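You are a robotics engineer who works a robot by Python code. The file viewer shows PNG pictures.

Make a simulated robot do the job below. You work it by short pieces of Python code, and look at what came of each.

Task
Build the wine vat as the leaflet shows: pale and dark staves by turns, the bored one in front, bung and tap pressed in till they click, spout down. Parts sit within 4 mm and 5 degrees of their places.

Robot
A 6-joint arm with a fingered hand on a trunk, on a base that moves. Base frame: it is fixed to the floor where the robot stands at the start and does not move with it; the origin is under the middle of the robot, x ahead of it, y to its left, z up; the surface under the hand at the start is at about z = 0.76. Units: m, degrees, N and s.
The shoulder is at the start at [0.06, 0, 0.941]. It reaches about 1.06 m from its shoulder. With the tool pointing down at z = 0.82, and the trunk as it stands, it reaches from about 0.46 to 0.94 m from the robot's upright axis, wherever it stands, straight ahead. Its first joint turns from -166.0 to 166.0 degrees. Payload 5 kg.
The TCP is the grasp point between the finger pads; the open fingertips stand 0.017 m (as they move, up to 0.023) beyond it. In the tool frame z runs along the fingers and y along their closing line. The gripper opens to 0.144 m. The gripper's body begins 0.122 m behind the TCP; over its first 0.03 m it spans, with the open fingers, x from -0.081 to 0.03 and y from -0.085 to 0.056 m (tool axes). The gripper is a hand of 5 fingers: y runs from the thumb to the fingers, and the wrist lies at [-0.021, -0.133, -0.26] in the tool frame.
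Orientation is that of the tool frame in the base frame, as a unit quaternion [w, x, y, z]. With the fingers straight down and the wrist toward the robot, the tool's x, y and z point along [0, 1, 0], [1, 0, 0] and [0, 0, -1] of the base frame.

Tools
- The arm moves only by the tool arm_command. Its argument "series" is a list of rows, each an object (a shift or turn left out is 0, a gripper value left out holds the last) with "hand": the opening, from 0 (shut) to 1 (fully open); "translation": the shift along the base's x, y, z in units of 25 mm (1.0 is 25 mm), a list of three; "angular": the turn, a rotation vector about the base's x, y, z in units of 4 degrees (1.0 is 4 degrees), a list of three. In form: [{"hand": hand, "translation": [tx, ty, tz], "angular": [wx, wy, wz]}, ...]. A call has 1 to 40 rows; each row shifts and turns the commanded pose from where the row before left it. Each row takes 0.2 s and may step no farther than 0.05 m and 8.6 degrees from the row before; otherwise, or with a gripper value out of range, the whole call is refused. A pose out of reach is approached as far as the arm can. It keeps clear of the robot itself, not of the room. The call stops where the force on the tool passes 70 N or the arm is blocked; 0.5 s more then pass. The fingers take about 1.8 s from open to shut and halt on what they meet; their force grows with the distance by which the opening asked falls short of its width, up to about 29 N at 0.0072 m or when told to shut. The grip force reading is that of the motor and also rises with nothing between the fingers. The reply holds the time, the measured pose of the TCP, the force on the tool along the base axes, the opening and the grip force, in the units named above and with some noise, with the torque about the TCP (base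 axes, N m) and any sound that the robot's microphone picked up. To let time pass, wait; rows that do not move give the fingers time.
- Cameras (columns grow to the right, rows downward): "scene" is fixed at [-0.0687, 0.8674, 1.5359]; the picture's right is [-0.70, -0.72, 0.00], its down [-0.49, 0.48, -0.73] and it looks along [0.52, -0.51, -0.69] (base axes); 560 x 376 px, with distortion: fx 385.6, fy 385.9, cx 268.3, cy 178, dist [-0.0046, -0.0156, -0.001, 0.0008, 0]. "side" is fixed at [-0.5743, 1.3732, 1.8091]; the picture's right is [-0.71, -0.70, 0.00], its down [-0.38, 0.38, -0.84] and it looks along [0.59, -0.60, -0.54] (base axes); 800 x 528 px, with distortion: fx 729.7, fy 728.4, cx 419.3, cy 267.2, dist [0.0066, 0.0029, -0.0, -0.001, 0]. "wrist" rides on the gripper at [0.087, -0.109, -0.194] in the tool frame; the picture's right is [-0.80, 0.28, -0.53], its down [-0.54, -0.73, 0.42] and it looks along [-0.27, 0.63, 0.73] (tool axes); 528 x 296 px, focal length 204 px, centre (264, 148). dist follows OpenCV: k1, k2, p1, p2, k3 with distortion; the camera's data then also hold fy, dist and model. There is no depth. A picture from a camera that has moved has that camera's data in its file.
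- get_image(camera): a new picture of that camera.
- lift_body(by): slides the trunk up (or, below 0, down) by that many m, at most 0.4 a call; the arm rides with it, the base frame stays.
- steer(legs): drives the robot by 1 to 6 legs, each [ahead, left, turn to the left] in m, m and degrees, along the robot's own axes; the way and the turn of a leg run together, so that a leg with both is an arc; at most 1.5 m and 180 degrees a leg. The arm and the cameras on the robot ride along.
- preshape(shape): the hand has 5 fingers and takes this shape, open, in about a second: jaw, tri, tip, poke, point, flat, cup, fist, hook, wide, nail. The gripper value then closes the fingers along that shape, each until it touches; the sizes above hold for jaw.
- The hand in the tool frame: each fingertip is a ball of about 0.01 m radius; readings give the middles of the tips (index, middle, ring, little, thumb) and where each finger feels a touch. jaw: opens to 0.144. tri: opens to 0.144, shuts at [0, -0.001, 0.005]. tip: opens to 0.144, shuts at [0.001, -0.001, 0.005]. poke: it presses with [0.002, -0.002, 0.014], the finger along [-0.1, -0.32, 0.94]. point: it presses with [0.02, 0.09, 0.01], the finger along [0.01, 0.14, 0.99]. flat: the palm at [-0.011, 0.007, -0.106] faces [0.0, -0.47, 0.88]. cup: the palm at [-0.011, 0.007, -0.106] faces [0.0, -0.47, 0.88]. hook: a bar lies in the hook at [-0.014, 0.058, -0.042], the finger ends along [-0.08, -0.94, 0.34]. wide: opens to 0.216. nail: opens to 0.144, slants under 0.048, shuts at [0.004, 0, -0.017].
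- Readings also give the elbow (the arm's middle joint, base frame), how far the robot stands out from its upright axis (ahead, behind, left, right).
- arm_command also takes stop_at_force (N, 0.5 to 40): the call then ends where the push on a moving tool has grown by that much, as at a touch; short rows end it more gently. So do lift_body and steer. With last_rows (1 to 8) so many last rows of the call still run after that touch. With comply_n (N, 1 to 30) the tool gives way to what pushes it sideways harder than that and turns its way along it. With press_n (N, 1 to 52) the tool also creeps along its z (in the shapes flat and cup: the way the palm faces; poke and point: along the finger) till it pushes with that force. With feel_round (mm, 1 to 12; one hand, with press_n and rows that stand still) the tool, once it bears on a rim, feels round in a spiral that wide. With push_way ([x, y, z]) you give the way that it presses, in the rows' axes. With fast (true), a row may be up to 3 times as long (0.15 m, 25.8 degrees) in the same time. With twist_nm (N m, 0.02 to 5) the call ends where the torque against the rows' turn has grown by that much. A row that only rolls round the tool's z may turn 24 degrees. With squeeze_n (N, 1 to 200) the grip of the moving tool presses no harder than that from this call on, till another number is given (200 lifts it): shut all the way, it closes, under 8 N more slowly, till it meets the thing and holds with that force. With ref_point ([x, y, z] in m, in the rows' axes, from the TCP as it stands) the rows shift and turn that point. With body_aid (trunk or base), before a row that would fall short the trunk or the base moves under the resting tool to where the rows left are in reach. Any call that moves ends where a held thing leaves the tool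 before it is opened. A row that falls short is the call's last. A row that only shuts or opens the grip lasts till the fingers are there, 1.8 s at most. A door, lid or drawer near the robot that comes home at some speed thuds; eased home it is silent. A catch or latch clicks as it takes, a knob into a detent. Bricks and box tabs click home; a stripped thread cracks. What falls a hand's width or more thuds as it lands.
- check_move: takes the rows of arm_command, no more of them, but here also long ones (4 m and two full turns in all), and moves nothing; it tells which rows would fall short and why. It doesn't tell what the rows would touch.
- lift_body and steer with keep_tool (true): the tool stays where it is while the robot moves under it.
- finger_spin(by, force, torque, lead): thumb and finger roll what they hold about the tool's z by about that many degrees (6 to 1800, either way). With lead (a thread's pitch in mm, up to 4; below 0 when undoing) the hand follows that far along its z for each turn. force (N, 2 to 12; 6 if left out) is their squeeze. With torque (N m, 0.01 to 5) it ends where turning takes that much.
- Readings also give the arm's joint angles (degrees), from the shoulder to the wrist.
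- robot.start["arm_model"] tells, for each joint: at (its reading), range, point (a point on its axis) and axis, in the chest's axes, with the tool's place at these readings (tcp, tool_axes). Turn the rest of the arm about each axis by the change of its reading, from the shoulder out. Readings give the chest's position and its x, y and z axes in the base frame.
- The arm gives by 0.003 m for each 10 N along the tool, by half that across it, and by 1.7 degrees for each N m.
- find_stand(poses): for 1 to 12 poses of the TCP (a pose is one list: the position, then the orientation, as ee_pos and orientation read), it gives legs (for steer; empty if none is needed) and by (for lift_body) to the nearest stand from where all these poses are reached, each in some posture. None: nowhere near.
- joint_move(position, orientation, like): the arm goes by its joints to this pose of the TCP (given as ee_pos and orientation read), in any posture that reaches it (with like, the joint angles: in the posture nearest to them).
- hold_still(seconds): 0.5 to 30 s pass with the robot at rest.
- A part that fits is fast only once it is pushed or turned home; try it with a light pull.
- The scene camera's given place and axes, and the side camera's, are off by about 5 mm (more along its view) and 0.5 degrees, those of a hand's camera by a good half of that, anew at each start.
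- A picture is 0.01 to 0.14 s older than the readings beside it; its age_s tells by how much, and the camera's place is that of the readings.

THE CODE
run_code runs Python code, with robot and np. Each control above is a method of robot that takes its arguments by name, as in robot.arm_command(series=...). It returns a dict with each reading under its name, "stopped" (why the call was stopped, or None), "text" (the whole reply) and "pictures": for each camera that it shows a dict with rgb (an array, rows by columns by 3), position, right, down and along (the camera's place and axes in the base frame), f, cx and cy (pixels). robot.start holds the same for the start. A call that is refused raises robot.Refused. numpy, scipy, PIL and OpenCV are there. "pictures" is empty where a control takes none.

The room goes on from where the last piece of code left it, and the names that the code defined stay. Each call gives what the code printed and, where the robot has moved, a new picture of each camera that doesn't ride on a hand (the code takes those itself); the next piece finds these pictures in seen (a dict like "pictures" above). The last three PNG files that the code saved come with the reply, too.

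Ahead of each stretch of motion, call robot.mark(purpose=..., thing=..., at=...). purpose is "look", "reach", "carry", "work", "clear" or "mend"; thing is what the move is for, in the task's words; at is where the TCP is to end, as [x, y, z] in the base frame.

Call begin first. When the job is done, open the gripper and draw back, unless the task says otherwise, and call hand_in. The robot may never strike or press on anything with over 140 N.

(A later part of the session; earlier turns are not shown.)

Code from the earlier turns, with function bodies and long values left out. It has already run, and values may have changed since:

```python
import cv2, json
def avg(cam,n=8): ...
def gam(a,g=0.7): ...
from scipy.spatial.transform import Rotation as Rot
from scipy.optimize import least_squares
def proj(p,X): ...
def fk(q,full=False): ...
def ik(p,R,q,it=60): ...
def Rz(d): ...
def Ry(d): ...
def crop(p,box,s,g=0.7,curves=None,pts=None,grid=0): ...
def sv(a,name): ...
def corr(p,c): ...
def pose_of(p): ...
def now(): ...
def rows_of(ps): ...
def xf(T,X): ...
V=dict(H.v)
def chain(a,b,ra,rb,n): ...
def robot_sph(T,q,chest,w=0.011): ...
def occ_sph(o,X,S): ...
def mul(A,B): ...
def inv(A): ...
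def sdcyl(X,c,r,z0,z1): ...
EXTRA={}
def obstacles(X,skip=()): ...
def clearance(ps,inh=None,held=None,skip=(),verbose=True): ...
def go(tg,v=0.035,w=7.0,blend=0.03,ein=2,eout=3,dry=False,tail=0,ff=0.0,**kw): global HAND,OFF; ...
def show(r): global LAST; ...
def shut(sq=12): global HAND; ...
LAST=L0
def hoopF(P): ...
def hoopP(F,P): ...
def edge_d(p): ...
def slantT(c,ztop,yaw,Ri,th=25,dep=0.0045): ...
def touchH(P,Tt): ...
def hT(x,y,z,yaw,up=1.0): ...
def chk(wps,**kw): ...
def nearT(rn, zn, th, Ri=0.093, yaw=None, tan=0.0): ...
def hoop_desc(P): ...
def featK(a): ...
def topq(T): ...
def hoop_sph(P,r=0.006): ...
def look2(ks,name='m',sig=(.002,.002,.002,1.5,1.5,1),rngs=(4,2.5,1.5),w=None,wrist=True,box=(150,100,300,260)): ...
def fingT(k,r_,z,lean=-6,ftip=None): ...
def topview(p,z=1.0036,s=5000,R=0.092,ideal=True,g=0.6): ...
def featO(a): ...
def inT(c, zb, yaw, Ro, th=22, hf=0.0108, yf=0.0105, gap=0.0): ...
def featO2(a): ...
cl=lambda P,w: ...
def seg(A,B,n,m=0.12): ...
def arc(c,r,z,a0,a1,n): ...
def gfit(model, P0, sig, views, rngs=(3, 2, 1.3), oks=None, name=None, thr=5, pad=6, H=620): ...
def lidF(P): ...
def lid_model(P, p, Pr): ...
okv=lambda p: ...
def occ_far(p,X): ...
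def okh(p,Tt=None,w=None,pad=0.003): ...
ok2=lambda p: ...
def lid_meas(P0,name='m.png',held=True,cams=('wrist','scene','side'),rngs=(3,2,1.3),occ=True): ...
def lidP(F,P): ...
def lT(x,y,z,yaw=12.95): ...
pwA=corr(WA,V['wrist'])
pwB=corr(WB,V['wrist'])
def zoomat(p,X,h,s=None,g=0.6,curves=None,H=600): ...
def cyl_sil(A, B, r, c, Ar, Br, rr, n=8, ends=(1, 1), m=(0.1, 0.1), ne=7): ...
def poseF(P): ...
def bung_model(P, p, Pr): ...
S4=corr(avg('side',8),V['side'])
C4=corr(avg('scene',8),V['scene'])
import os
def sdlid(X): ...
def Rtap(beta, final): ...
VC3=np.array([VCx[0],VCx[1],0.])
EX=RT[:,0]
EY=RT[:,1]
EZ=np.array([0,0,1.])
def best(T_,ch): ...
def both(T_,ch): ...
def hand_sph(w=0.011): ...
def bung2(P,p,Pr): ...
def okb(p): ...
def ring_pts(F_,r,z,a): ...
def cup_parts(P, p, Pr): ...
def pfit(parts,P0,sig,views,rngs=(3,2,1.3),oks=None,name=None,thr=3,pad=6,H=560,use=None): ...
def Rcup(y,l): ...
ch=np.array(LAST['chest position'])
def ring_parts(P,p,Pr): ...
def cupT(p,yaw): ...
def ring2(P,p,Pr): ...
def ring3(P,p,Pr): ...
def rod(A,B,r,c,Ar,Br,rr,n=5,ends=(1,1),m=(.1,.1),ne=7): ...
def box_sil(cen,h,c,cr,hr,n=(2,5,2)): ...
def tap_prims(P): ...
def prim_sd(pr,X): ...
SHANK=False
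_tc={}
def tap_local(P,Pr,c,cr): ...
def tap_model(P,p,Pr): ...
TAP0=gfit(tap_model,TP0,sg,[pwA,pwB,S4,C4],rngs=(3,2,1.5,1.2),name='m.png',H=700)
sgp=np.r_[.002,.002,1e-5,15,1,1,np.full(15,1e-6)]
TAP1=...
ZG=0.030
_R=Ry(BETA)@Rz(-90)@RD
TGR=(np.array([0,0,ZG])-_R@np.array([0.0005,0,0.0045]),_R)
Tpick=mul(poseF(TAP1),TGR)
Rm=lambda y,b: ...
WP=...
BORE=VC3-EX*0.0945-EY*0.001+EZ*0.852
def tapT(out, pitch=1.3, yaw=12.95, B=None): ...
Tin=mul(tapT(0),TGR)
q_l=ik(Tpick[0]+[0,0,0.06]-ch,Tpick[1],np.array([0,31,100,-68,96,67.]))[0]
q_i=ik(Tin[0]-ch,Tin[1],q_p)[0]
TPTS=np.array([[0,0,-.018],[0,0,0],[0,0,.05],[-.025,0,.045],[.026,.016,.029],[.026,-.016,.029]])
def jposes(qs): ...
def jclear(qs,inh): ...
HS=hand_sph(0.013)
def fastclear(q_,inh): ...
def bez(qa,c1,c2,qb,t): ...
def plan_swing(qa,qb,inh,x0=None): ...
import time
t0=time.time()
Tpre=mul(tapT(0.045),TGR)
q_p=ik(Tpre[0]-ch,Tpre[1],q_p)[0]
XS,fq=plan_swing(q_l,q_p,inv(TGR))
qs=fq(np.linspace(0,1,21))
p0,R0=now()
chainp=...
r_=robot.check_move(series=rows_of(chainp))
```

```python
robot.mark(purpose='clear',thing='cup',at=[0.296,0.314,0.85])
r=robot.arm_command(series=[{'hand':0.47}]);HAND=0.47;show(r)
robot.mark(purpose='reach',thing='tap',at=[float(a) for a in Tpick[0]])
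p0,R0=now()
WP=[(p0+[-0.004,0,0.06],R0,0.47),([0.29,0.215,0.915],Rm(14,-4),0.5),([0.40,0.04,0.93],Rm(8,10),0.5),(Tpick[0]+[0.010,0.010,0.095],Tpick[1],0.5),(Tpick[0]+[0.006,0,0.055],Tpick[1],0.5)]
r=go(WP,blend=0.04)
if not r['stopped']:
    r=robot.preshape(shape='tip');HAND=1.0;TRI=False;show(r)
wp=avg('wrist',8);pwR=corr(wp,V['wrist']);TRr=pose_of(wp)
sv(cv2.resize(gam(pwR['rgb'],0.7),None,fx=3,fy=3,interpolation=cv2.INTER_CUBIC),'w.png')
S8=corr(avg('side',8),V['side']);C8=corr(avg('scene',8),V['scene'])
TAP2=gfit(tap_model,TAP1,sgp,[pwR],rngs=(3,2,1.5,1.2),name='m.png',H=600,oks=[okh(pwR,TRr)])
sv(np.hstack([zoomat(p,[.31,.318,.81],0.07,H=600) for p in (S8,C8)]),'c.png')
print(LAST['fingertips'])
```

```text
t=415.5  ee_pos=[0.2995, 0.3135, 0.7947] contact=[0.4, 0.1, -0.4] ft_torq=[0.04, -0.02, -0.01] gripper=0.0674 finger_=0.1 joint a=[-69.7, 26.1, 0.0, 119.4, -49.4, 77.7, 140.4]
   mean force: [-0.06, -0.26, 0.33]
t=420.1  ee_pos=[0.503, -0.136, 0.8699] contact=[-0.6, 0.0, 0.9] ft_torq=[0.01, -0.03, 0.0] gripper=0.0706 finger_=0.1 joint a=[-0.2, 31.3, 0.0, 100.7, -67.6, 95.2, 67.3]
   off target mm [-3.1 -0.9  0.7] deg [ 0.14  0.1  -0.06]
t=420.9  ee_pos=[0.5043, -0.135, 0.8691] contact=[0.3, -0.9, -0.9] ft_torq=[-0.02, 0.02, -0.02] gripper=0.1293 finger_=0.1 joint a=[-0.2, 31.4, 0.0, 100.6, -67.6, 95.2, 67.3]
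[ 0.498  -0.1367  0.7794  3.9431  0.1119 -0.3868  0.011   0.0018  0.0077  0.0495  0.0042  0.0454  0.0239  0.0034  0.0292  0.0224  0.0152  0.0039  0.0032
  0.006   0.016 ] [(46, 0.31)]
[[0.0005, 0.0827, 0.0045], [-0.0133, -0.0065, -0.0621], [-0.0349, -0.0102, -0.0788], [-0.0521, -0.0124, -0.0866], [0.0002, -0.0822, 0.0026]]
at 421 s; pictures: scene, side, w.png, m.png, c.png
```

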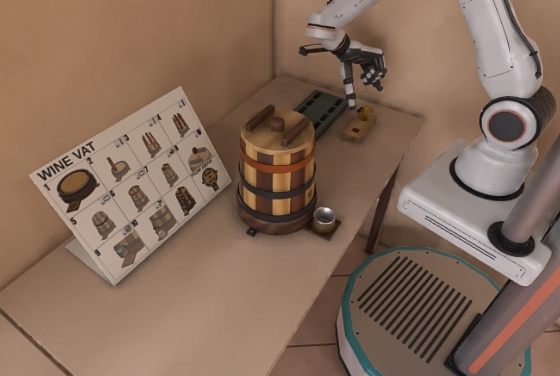

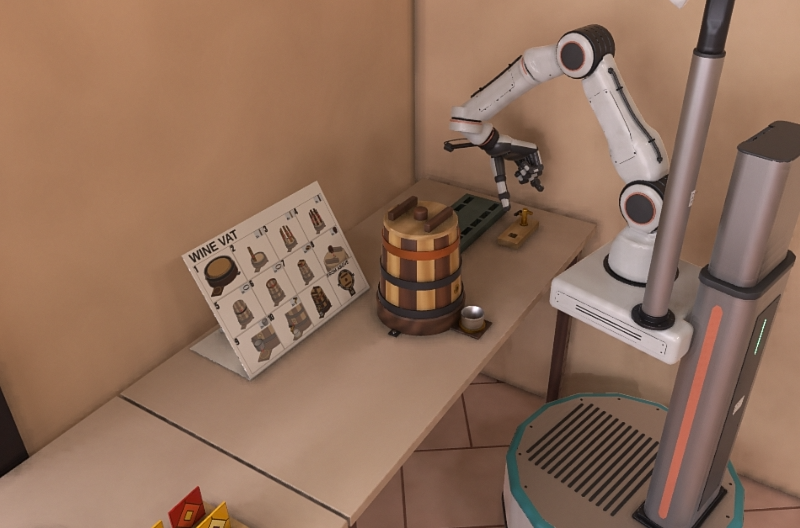

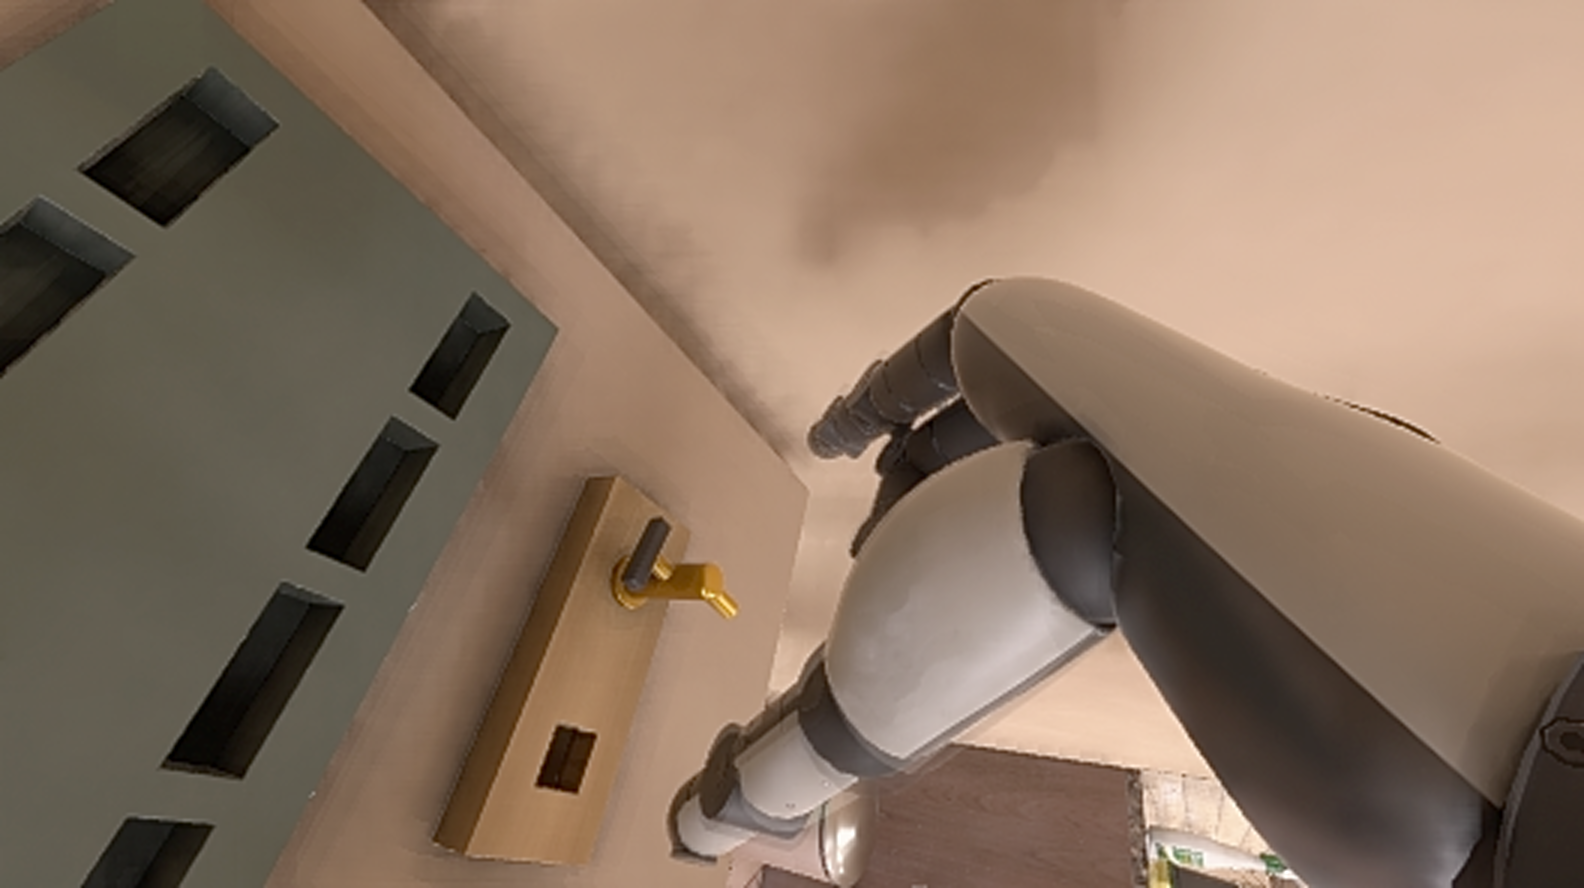

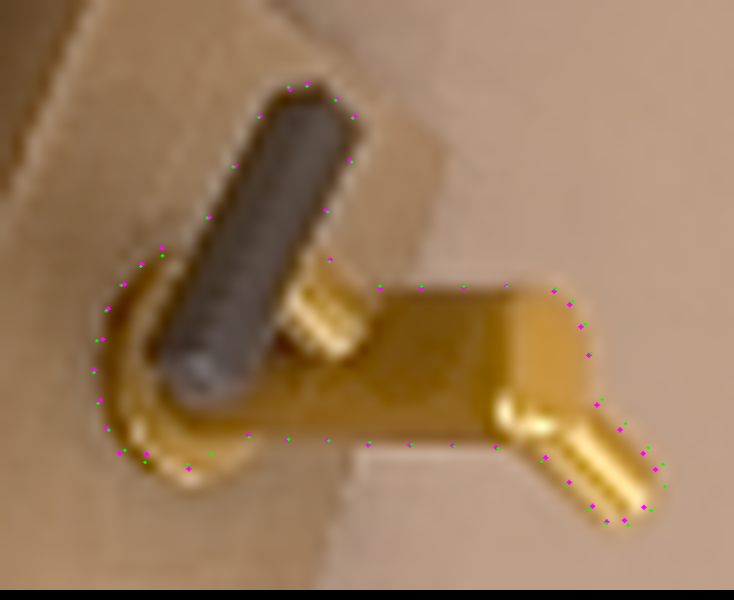

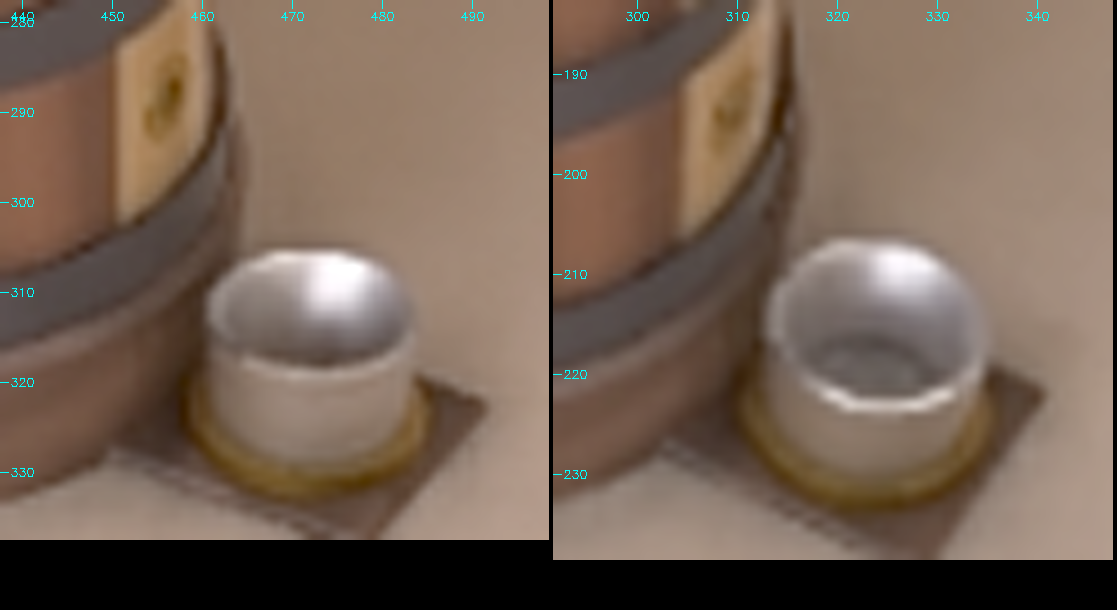

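```python
wp=avg('wrist',8);pwR=corr(wp,V['wrist']);TRr=pose_of(wp)
def tap_prims(P):
    return [('c',[0,0,0],[0,0,P[7]],P[6]),('c',[0,0,P[7]],[0,0,P[9]],P[8]),('c',[0,0,P[11]],[-P[12],0,P[11]],P[10]),('c',[0,0,P[14]],[P[15],0,P[14]],P[13]),('c',[P[15],-P[16],P[14]],[P[15],P[16],P[14]],P[17]),('c',[0,0,-P[20]],[0,0,0],P[19])]
def tap_local(P,Pr,c,cr):
    out=[]
    for k,(a,b) in enumerate(zip(tap_prims(P),tap_prims(Pr))):
        if k==5 and not SHANK: continue
        S=rod(a[1],a[2],a[3],c,b[1],b[2],b[3],n=[0,10,6,5,8,6][k],ends=[(1,1),(0,1),(0,1),(0,0),(1,1),(1,0)][k],ne=[12,8,5,5,4,7][k])
        X=np.vstack([s[0] for s in S]);out.append((X,np.vstack([s[1] for s in S]),np.full(len(X),k)))
    return [np.concatenate([o[j] for o in out]) for j in range(3)]
_tc.clear()
vs=[pwA,pwB,S4,C4,pwR,S8,C8];grp={id(p):(i,int(i>=4)) for i,p in enumerate(vs)}
def multi(P,p,Pr):
    i,g=grp[id(p)]
    def f(P):
        o=P[:21].copy();o[:6]+=g*P[21:27];o[:3]+=P[27+3*i:30+3*i];return o
    return tap_model(f(P),p,f(Pr))
P0=np.r_[TAP0,0.0008,0.0003,0,-10,0,0,np.zeros(21)];P0[4:6]=0;P0[17]=0.0037
sgm=np.r_[.002,.002,1e-5,3,.3,.3, .001,.001,.001,.002,.001,.002,.002,.001,.002,.002,.002,.001,1e-5,1e-5,1e-5, .001,.001,1e-5,3,.3,.3,np.full(21,.0007)]
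PM=gfit(multi,P0,sgm,vs,rngs=(2,1.5,1.2),name='m.png',H=420)
TAP2=PM[:21].copy();TAP2[:6]+=PM[21:27];TAP2[:3]+=PM[27+12:30+12];print(np.round(TAP2,4),TRr[0])
```

```text
[ 0.4973 -0.1365  0.7794 13.6339 -0.0831  0.1786  0.0116  0.0016  0.0077  0.049   0.0038  0.0449  0.024   0.0041  0.0289  0.0223  0.0146  0.0043  0.0032
  0.006   0.016   0.0006  0.0001 -0.     -9.7924  0.0368 -0.135   0.0009  0.0003  0.     -0.0008 -0.0003 -0.      0.0001  0.0001  0.0001 -0.0002 -0.0001
 -0.     -0.0003 -0.0002 -0.0001  0.0002  0.0001  0.0001 -0.     -0.      0.    ] [(67, 0.42), (68, 0.34), (73, 0.23), (74, 0.29), (55, 0.34), (69, 0.27), (70, 0.35)]
[ 0.4977 -0.1366  0.7793  3.8415 -0.0464  0.0436  0.0116  0.0016  0.0077  0.049   0.0038  0.0449  0.024   0.0041  0.0289  0.0223  0.0146  0.0043  0.0032
  0.006   0.016 ] [ 0.5039 -0.1352  0.8689]
at 421 s; pictures: m.png
```

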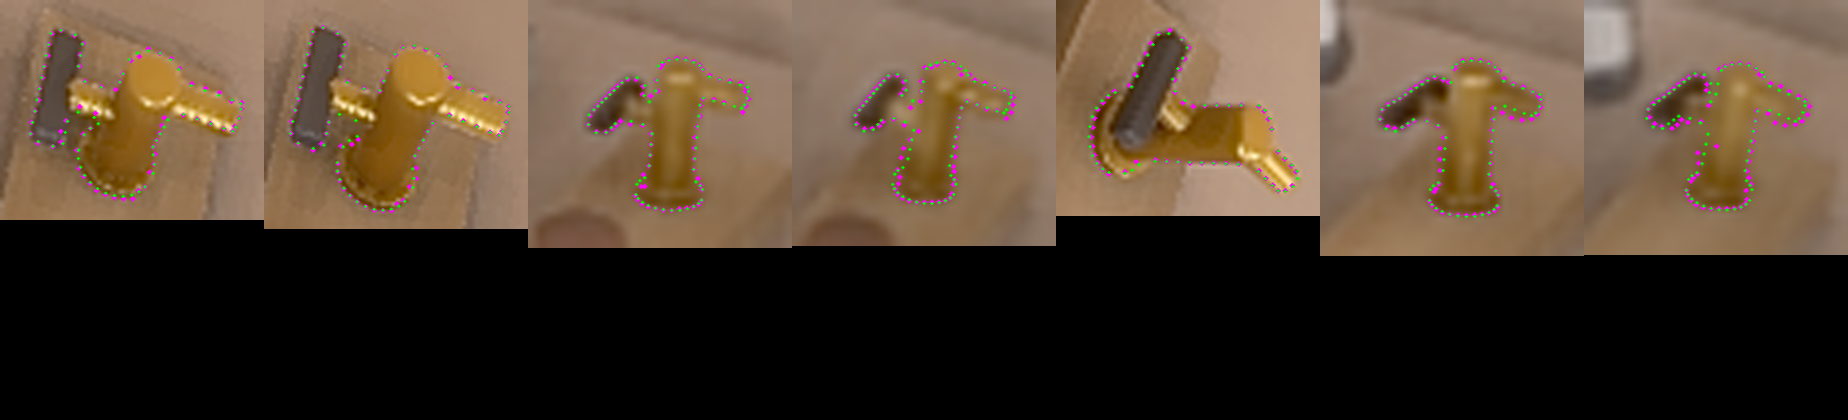

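```python
TAP1=TAP2.copy()
TGR=(np.array([0,0,ZG])-_R@np.array([0.0004,-0.001,0.0042]),_R)
Tpick=mul(poseF(TAP2),TGR)
W=[(Tpick[0]+[0.002,0,0.025],Tpick[1],0.5),(Tpick[0],Tpick[1],0.23)]
ps=go(W,dry=True,v=0.014,blend=0.01,ein=1,eout=2);clearance(ps)
r=go(W,v=0.014,blend=0.01,ein=1,eout=2)
wp=avg('wrist',8);pwS=corr(wp,V['wrist']);TS=pose_of(wp);print(LAST['fingertips'])
sgq=np.r_[.002,.002,1e-5,2,.3,.3,np.full(15,1e-6)]
TAP3=gfit(tap_model,TAP2,sgq,[pwS],rngs=(2.5,1.5,1.2),name='m.png',H=800,oks=[okh(pwS,TS,pad=0)],pad=25)
print('pinch point in tool',xf(mul(inv(TS),poseF(TAP3)),np.array([[0,0,ZG]])))
```

```text
n=8 err=0.0000 minsv=0.115 margin=44 maxstep=1 end=[ -0.  36. 103. -66.  88.  74.]
wallR:39 wallR:42 wallR:48 tap:42 tap:32 tap:21 tap:13 tap:7 tap:4
t=424.0  ee_pos=[0.5015, -0.1367, 0.8133] contact=[0.4, 0.0, 1.0] ft_torq=[0.02, -0.01, -0.01] gripper=0.0325 finger_=0.1 joint a=[-0.5, 36.2, 0.0, 102.3, -66.4, 87.6, 74.3]
   off target mm [3.3 0.9 0.1] deg [-0.03 -0.28  0.23]
[[0.0005, 0.0249, 0.006], [-0.0118, -0.0048, -0.0677], [-0.0361, -0.0099, -0.0794], [-0.0508, -0.0116, -0.089], [0.0002, -0.0273, 0.0045]]
[ 0.4984 -0.138   0.7793  3.9798  0.0857 -0.0546  0.0116  0.0016  0.0077  0.049   0.0038  0.0449  0.024   0.0041  0.0289  0.0223  0.0146  0.0043  0.0032
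  0.006   0.016 ] [(47, 0.38)]
pinch point in tool [[-0.0018  0.001   0.0056]]
at 424 s; pictures: scene, side, m.png
```

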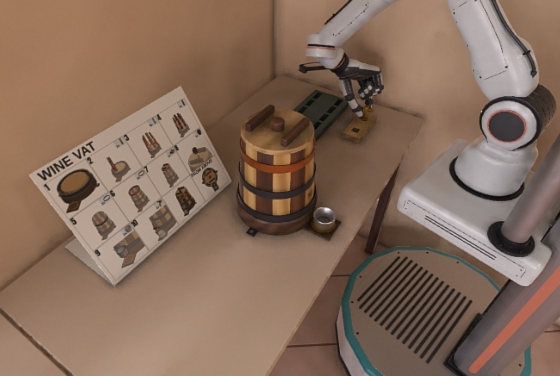

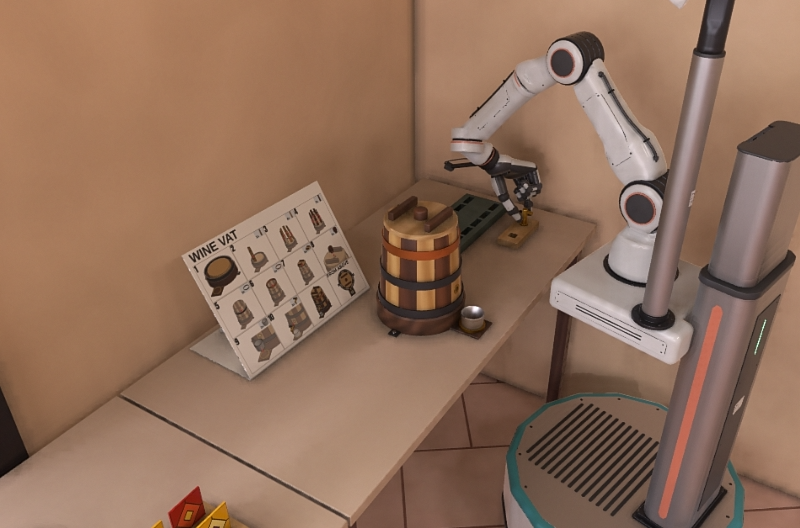

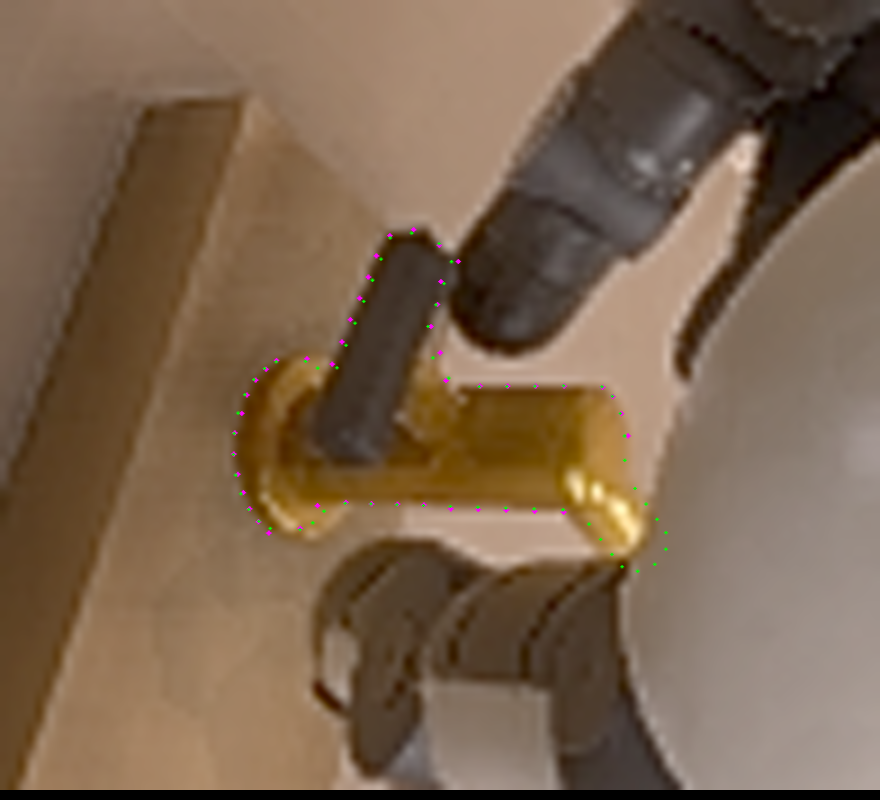

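```python
def pinch_err(Tt,P):
    want=mul(poseF(P),(np.array([0,0,ZG])-_R@np.array([0.0004,-0.001,0.0048]),_R))
    return want[0]-Tt[0]
d=pinch_err(TS,TAP3);d[2]=0;print(d)
r=robot.arm_command(series=[{'hand':0.19,'translation':(d/0.025).tolist()},{'hand':0.16}]);HAND=0.16;show(r)
wp=avg('wrist',8);pwS=corr(wp,V['wrist']);TS=pose_of(wp);print(LAST['fingertips'])
TAP3=gfit(tap_model,TAP3,sgq,[pwS],rngs=(2.5,1.5,1.2),name='m.png',H=800,oks=[okh(pwS,TS,pad=0)],pad=25)
print(pinch_err(TS,TAP3))
```

```text
[-0.0021 -0.0022  0.    ]
t=425.1  ee_pos=[0.4994, -0.1387, 0.8131] contact=[-0.5, 0.2, 0.0] ft_torq=[-0.02, 0.0, -0.01] gripper=0.0246 finger_=8.5 joint a=[-0.3, 35.8, 0.0, 102.8, -66.4, 87.4, 74.3]
   touch: [[0.0026, 0.0071, 0.0031], -, -, -, [0.0008, -0.0087, 0.0019]]
[[0.0, 0.0151, 0.0036], [-0.0123, -0.0044, -0.0719], [-0.0348, -0.0098, -0.0831], [-0.0517, -0.0104, -0.0908], [0.001, -0.0178, 0.0019]]
[ 0.4981 -0.1404  0.7793  5.2985  0.2559  0.0129  0.0116  0.0016  0.0077  0.049   0.0038  0.0449  0.024   0.0041  0.0289  0.0223  0.0146  0.0043  0.0032
  0.006   0.016 ] [(39, 0.53)]
[ 0.0008 -0.0027 -0.0013]
at 425 s; pictures: scene, side, m.png
```

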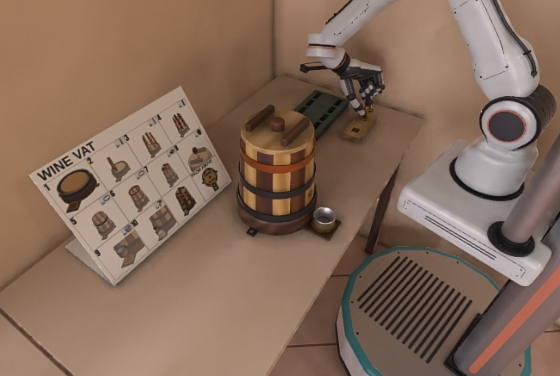

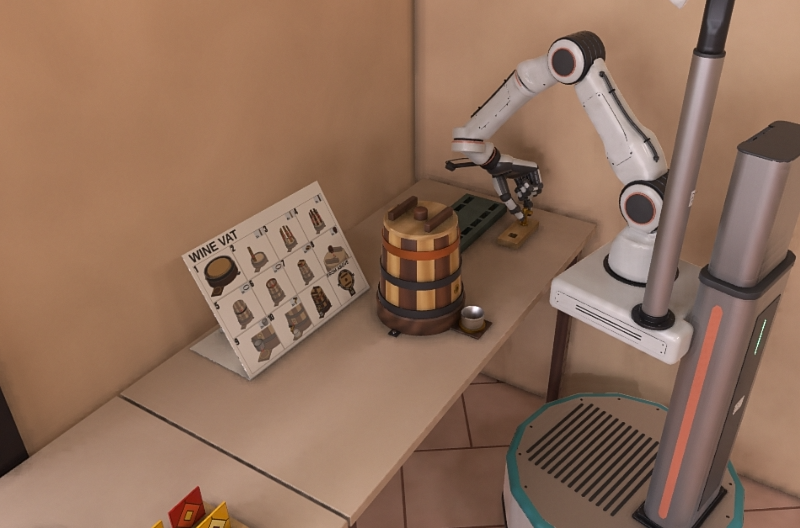

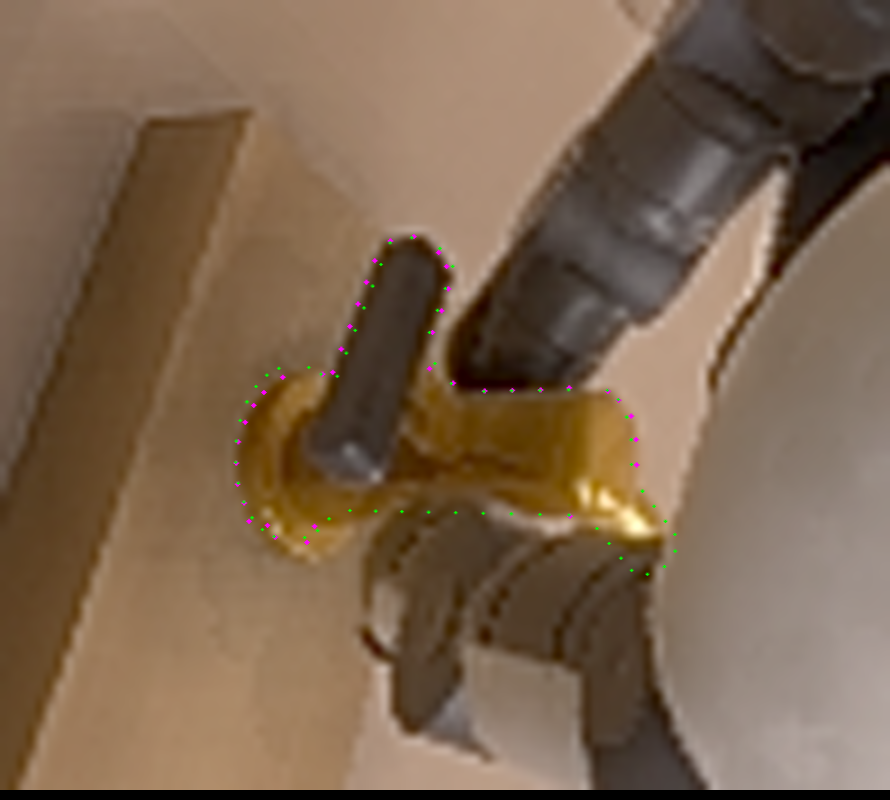

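```python
r_=robot.get_image(camera='wrist');print([k for k in r_]);print(r_['text'])
wp=avg('wrist',10);pwS=corr(wp,V['wrist']);TS=pose_of(wp)
S9=corr(avg('side',8),V['side']);C9=corr(avg('scene',8),V['scene'])
sgf=np.r_[.003,.003,.002,4,3,3,np.full(15,1e-6)]
Pa=gfit(tap_model,TAP2,sgf,[pwS],rngs=(2.5,1.5,1.2),name='m.png',H=800,oks=[okh(pwS,TS,w=0.016,pad=0)],pad=25)
print(xf(mul(inv(TS),poseF(Pa)),np.array([[0,0,ZG]])),TS[0])
sv(np.hstack([zoomat(p,TAP2[:3]+[0,0,0.03],0.045,H=600) for p in (S8,S9,C9)]),'c.png')
```

```text
['stopped', 'text', 'taken', 'pictures']
taken
[ 0.4985 -0.1384  0.7815  4.4409  3.5443  0.2142  0.0116  0.0016  0.0077  0.049   0.0038  0.0449  0.024   0.0041  0.0289  0.0223  0.0146  0.0043  0.0032
  0.006   0.016 ] [(40, 0.41)]
[[ 0.0023 -0.0001  0.0026]] [ 0.4996 -0.1385  0.8149]
at 425 s; pictures: m.png, c.png
```

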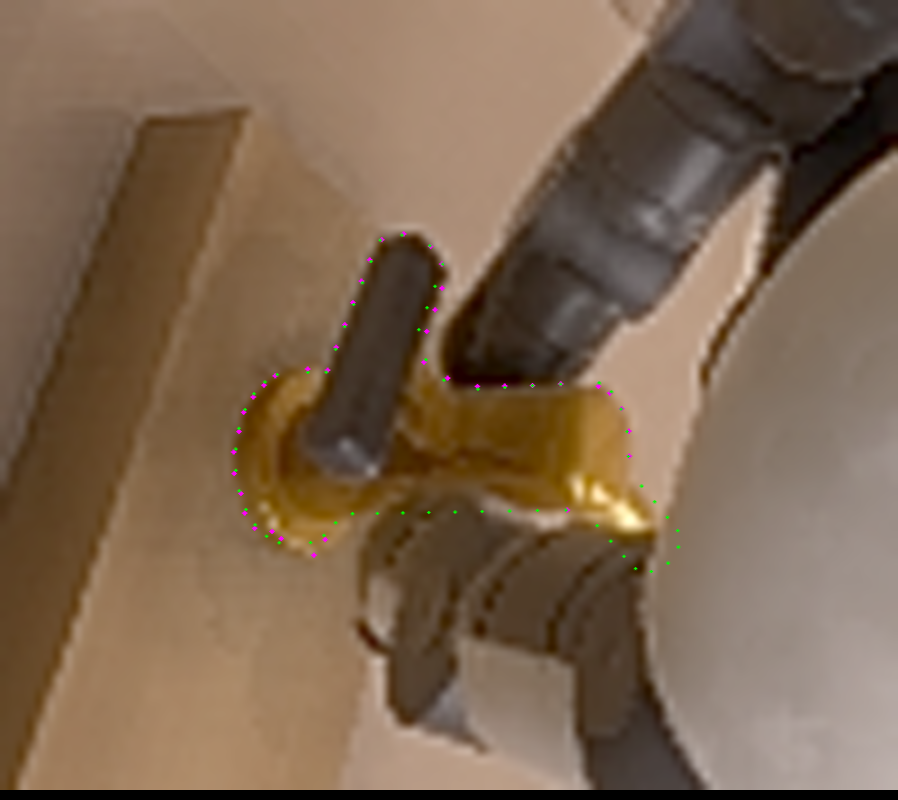

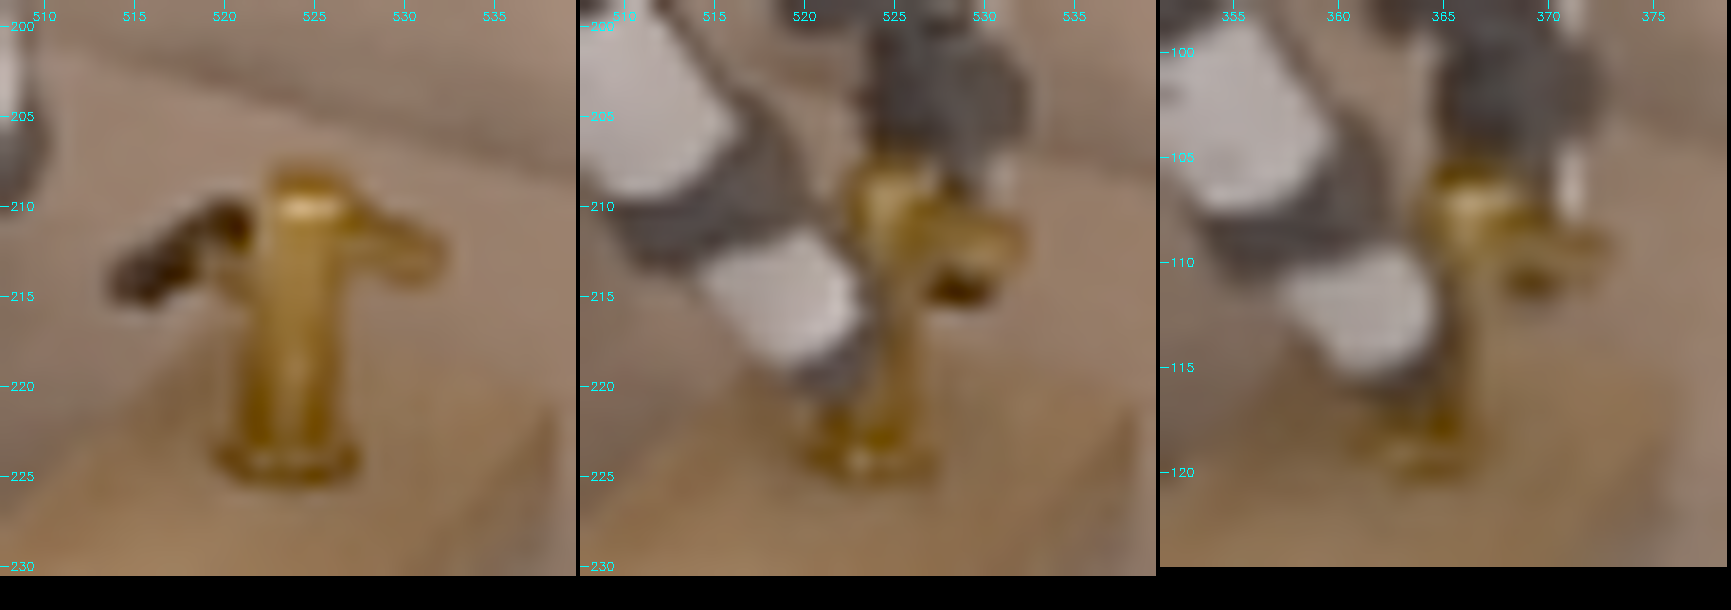

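```python
r=shut(22);print(LAST['fingertips'])
wp=avg('wrist',10);pwS=corr(wp,V['wrist']);TS=pose_of(wp)
Pb=gfit(tap_model,Pa,sgf,[pwS],rngs=(2.5,1.5,1.2),name='m.png',H=800,oks=[okh(pwS,TS,w=0.016,pad=0)],pad=25)
print(xf(mul(inv(TS),poseF(Pb)),np.array([[0,0,ZG]])),TS[0])
```

```text
t=425.8  ee_pos=[0.4995, -0.1387, 0.8133] contact=[-0.3, 0.7, 0.9] ft_torq=[0.0, -0.01, 0.0] gripper=0.0194 finger_=21.7 joint a=[-0.3, 35.8, 0.0, 102.8, -66.4, 87.4, 74.3]
   mean force: [-0.37, 0.1, 0.3] | touch: [[0.0028, 0.0078, 0.0034], -, -, -, [0.0014, -0.0088, 0.0032]]
[[0.0016, 0.0143, 0.0037], [-0.0123, -0.0059, -0.0811], [-0.0349, -0.0078, -0.0902], [-0.052, -0.0076, -0.0979], [-0.0003, -0.0159, 0.0032]]
[ 0.4987 -0.1388  0.7818  5.0719  3.2325 -0.5286  0.0116  0.0016  0.0077  0.049   0.0038  0.0449  0.024   0.0041  0.0289  0.0223  0.0146  0.0043  0.0032
  0.006   0.016 ] [(40, 0.33)]
[[ 0.0023 -0.      0.0025]] [ 0.4996 -0.1384  0.8151]
at 426 s; pictures: scene, side, m.png
```

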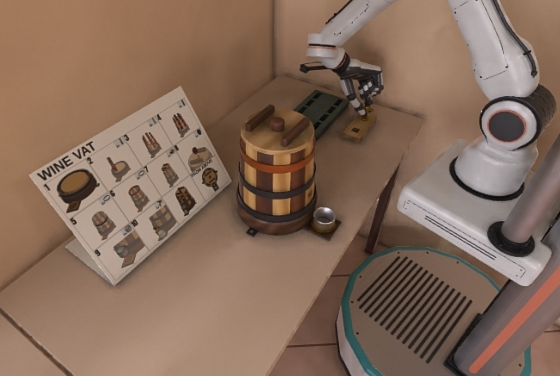

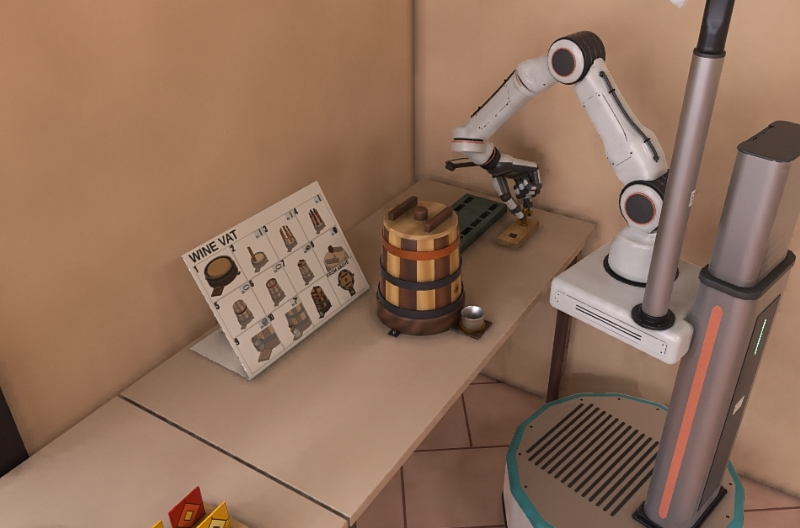

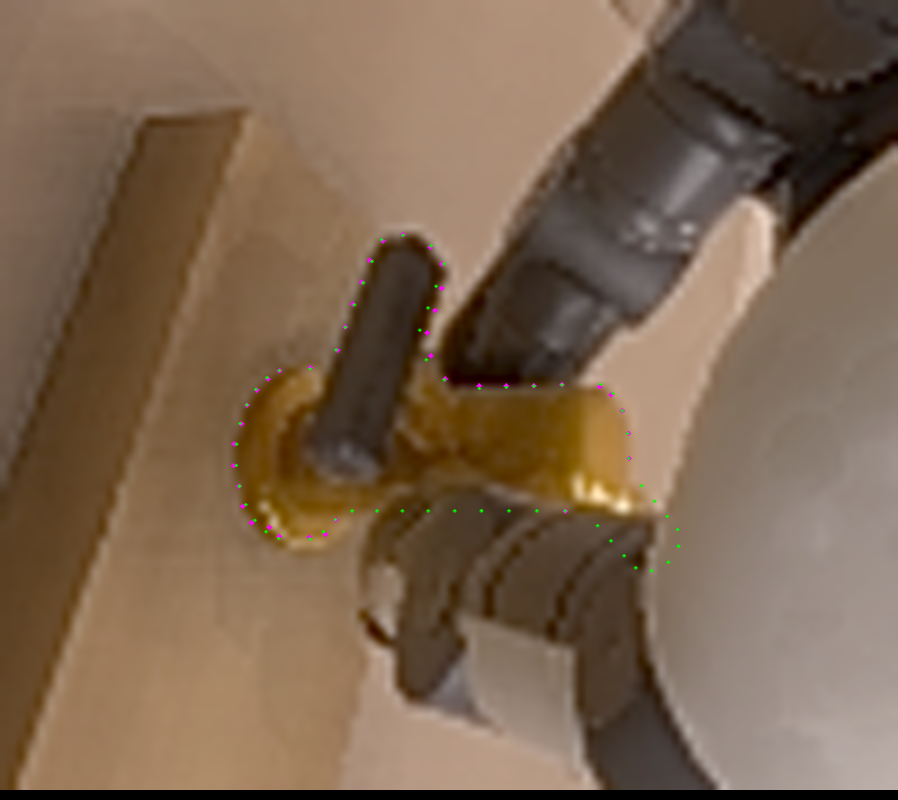

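```python
robot.mark(purpose='carry',thing='tap',at=[float(a) for a in Tin[0]])
p0,R0=now()
r=go([(p0+[0,0,0.05],R0)],v=0.016,ein=2,eout=1)
wp=avg('wrist',10);pwT=corr(wp,V['wrist']);TT=pose_of(wp);print(LAST['fingertips'])
S9=corr(avg('side',8),V['side']);C9=corr(avg('scene',8),V['scene'])
sv(np.hstack([zoomat(p,TAP2[:3]+[0,0,0.065],0.045,H=600) for p in (pwT,S9,C9)]),'c.png')
```

```text
t=427.2  ee_pos=[0.4977, -0.1385, 0.8656] contact=[0.0, -0.9, -0.5] ft_torq=[-0.04, 0.0, 0.02] gripper=0.0189 finger_=21.4 joint a=[-0.2, 30.3, 0.0, 102.9, -67.6, 92.5, 68.7]
   touch: [[0.0028, 0.0073, 0.0039], -, -, -, [0.0014, -0.0082, 0.0026]]
   off target mm [-1.2  0.8 -0.3] deg [ 0.1  -0.09  0.03]
[[0.0025, 0.0153, 0.0042], [-0.0123, -0.0037, -0.0834], [-0.0357, -0.0063, -0.0939], [-0.0532, -0.0071, -0.1005], [-0.0003, -0.0159, 0.0032]]
at 427 s; pictures: scene, side, c.png
```

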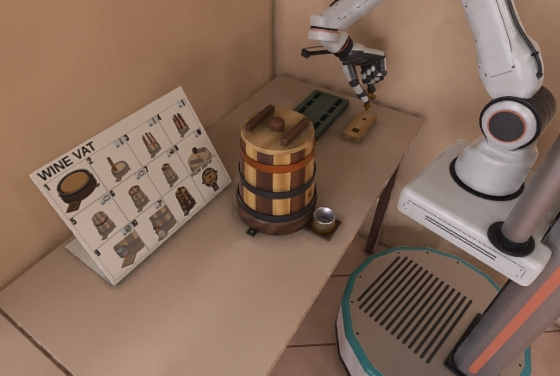

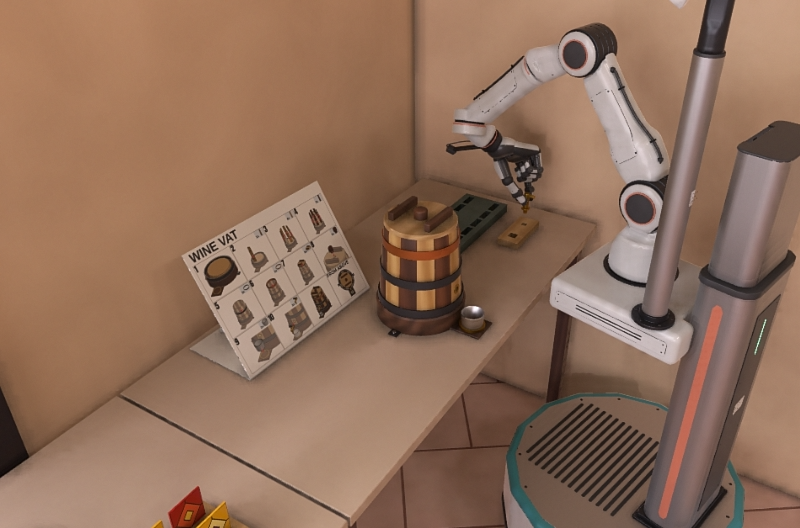

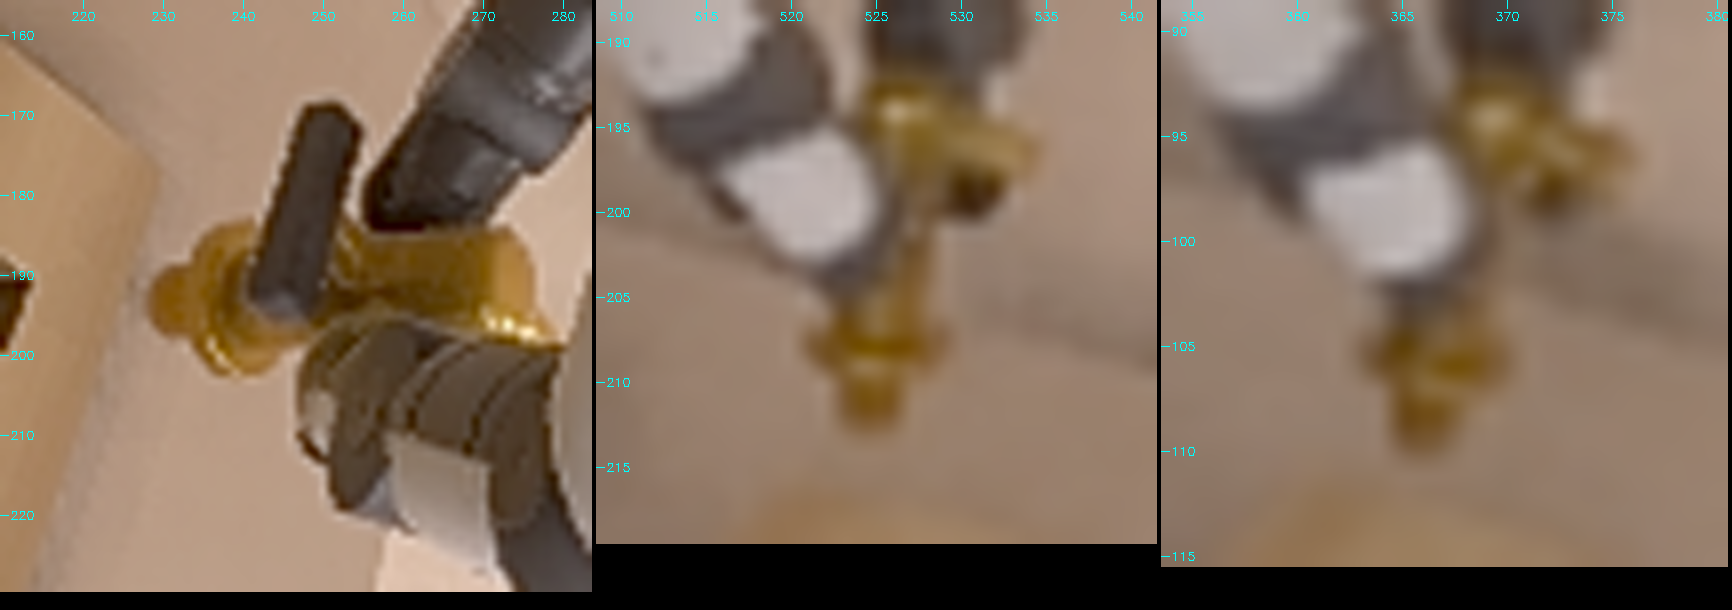

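```python
SHANK=True;_tc.clear()
def eul(R): return Rot.from_matrix(R).as_euler('ZYX',degrees=True)
def okf(p,Tt):
    S=np.vstack([chain([0,-.0165,.003],[0,-.04,-.025],.0105,.0125,6),chain([0,-.04,-.025],[0,-.05,-.06],.013,.018,5),chain([0.002,.015,.004],[0.003,.045,-.02],.0085,.0105,6)]).copy();S[:,:3]=xf(Tt,S[:,:3])
    return lambda X:~occ_sph(p['position'],X,S)
Tt_=mul(TT,mul(inv(TS),poseF(Pb)));P0=np.r_[Tt_[0],eul(Tt_[1]),Pb[6:19],.0053,.012];P0[4:6]=0
sgf2=sgf.copy();sgf2[19:21]=[.001,.003]
vs=[pwT,S9,C9]
def m2(P,p,Pr):
    def f(P):
        o=P[:21].copy()
        if p is not pwT:o[:3]+=P[21:24]
        return o
    return tap_model(f(P),p,f(Pr))
Pc=gfit(m2,np.r_[P0,0,0,0],np.r_[sgf2,.001,.001,.001],vs,rngs=(2.5,1.5,1.2),name='m.png',H=700,oks=[okf(p,TT) for p in vs],pad=8)[:21]
TIN=mul(inv(TT),poseF(Pc));print(xf(TIN,np.array([[0,0,ZG],[0,0,-Pc[20]]])))
Pd=gfit(tap_model,Pc,sgf,[pwT],rngs=(1.5,1.2),oks=[okf(pwT,TT)])
```

```text
[ 0.4973 -0.1367  0.8302  1.1011  1.3218  3.3044  0.0116  0.0016  0.0077  0.049   0.0038  0.0449  0.024   0.0041  0.0289  0.0223  0.0146  0.0043  0.0032
  0.0054  0.0114  0.0002 -0.0001  0.0002] [(51, 0.46), (52, 0.37), (54, 0.39)]
[[ 0.0019  0.0008  0.0042]
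 [ 0.0216 -0.0016  0.0406]]
[ 0.4978 -0.1363  0.831   1.8097  2.6204  2.5375  0.0116  0.0016  0.0077  0.049   0.0038  0.0449  0.024   0.0041  0.0289  0.0223  0.0146  0.0043  0.0032
  0.0054  0.0114] [(51, 0.45)]
at 427 s; pictures: m.png
```

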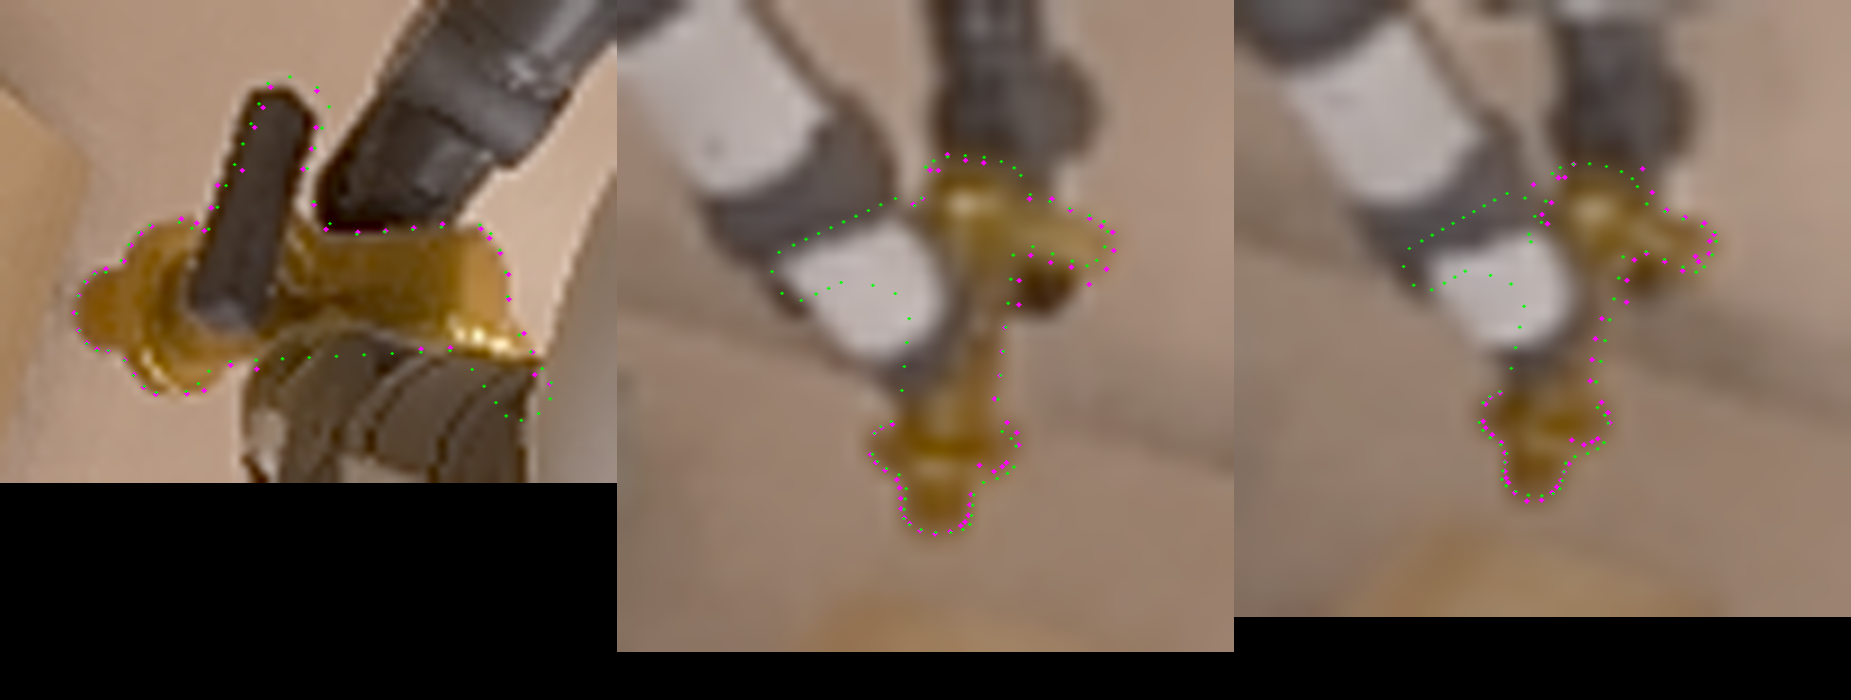

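```python
print(sorted(os.listdir('pics'))[-6:],len(os.listdir('pics')))
def tapdots(p,P,box,s):
    a=crop(p,box,s,0.7);uv=proj(p,tap_model(P,p,P)[0])
    for q_ in (uv-np.array(box[:2])+0.5)*s-0.5: cv2.circle(a,tuple(np.round(q_*16).astype(int)),24,(0,255,0),-1,cv2.LINE_AA,4)
    return a
box=(224,162,284,210)
a=gam(pwS['rgb'],0.7)[box[1]:box[3],box[0]:box[2]].astype(float);b=gam(pwT['rgb'],0.7)[box[1]:box[3],box[0]:box[2]].astype(float)
df=cv2.resize(np.clip(128+(b-a)*1.5,0,255).astype(np.uint8),None,fx=10,fy=10,interpolation=cv2.INTER_CUBIC)
sv(np.hstack([crop(pwS,box,10,0.7),crop(pwT,box,10,0.7),df]),'b.png')
Pe=np.r_[Tt_[0],eul(Tt_[1]),Pc[6:]]
sv(np.hstack([tapdots(pwT,Pe,box,15),tapdots(pwT,Pc,box,15)]),'c.png');print(np.round(Pe[:6],4))
```

```text
['997_side.json', '997_side.png', '998_side.json', '998_side.png', '999_scene.json', '999_scene.png'] 5620
[ 0.4975 -0.1379  0.8315  5.1081  3.133  -0.4396]
at 427 s; pictures: b.png, c.png
```

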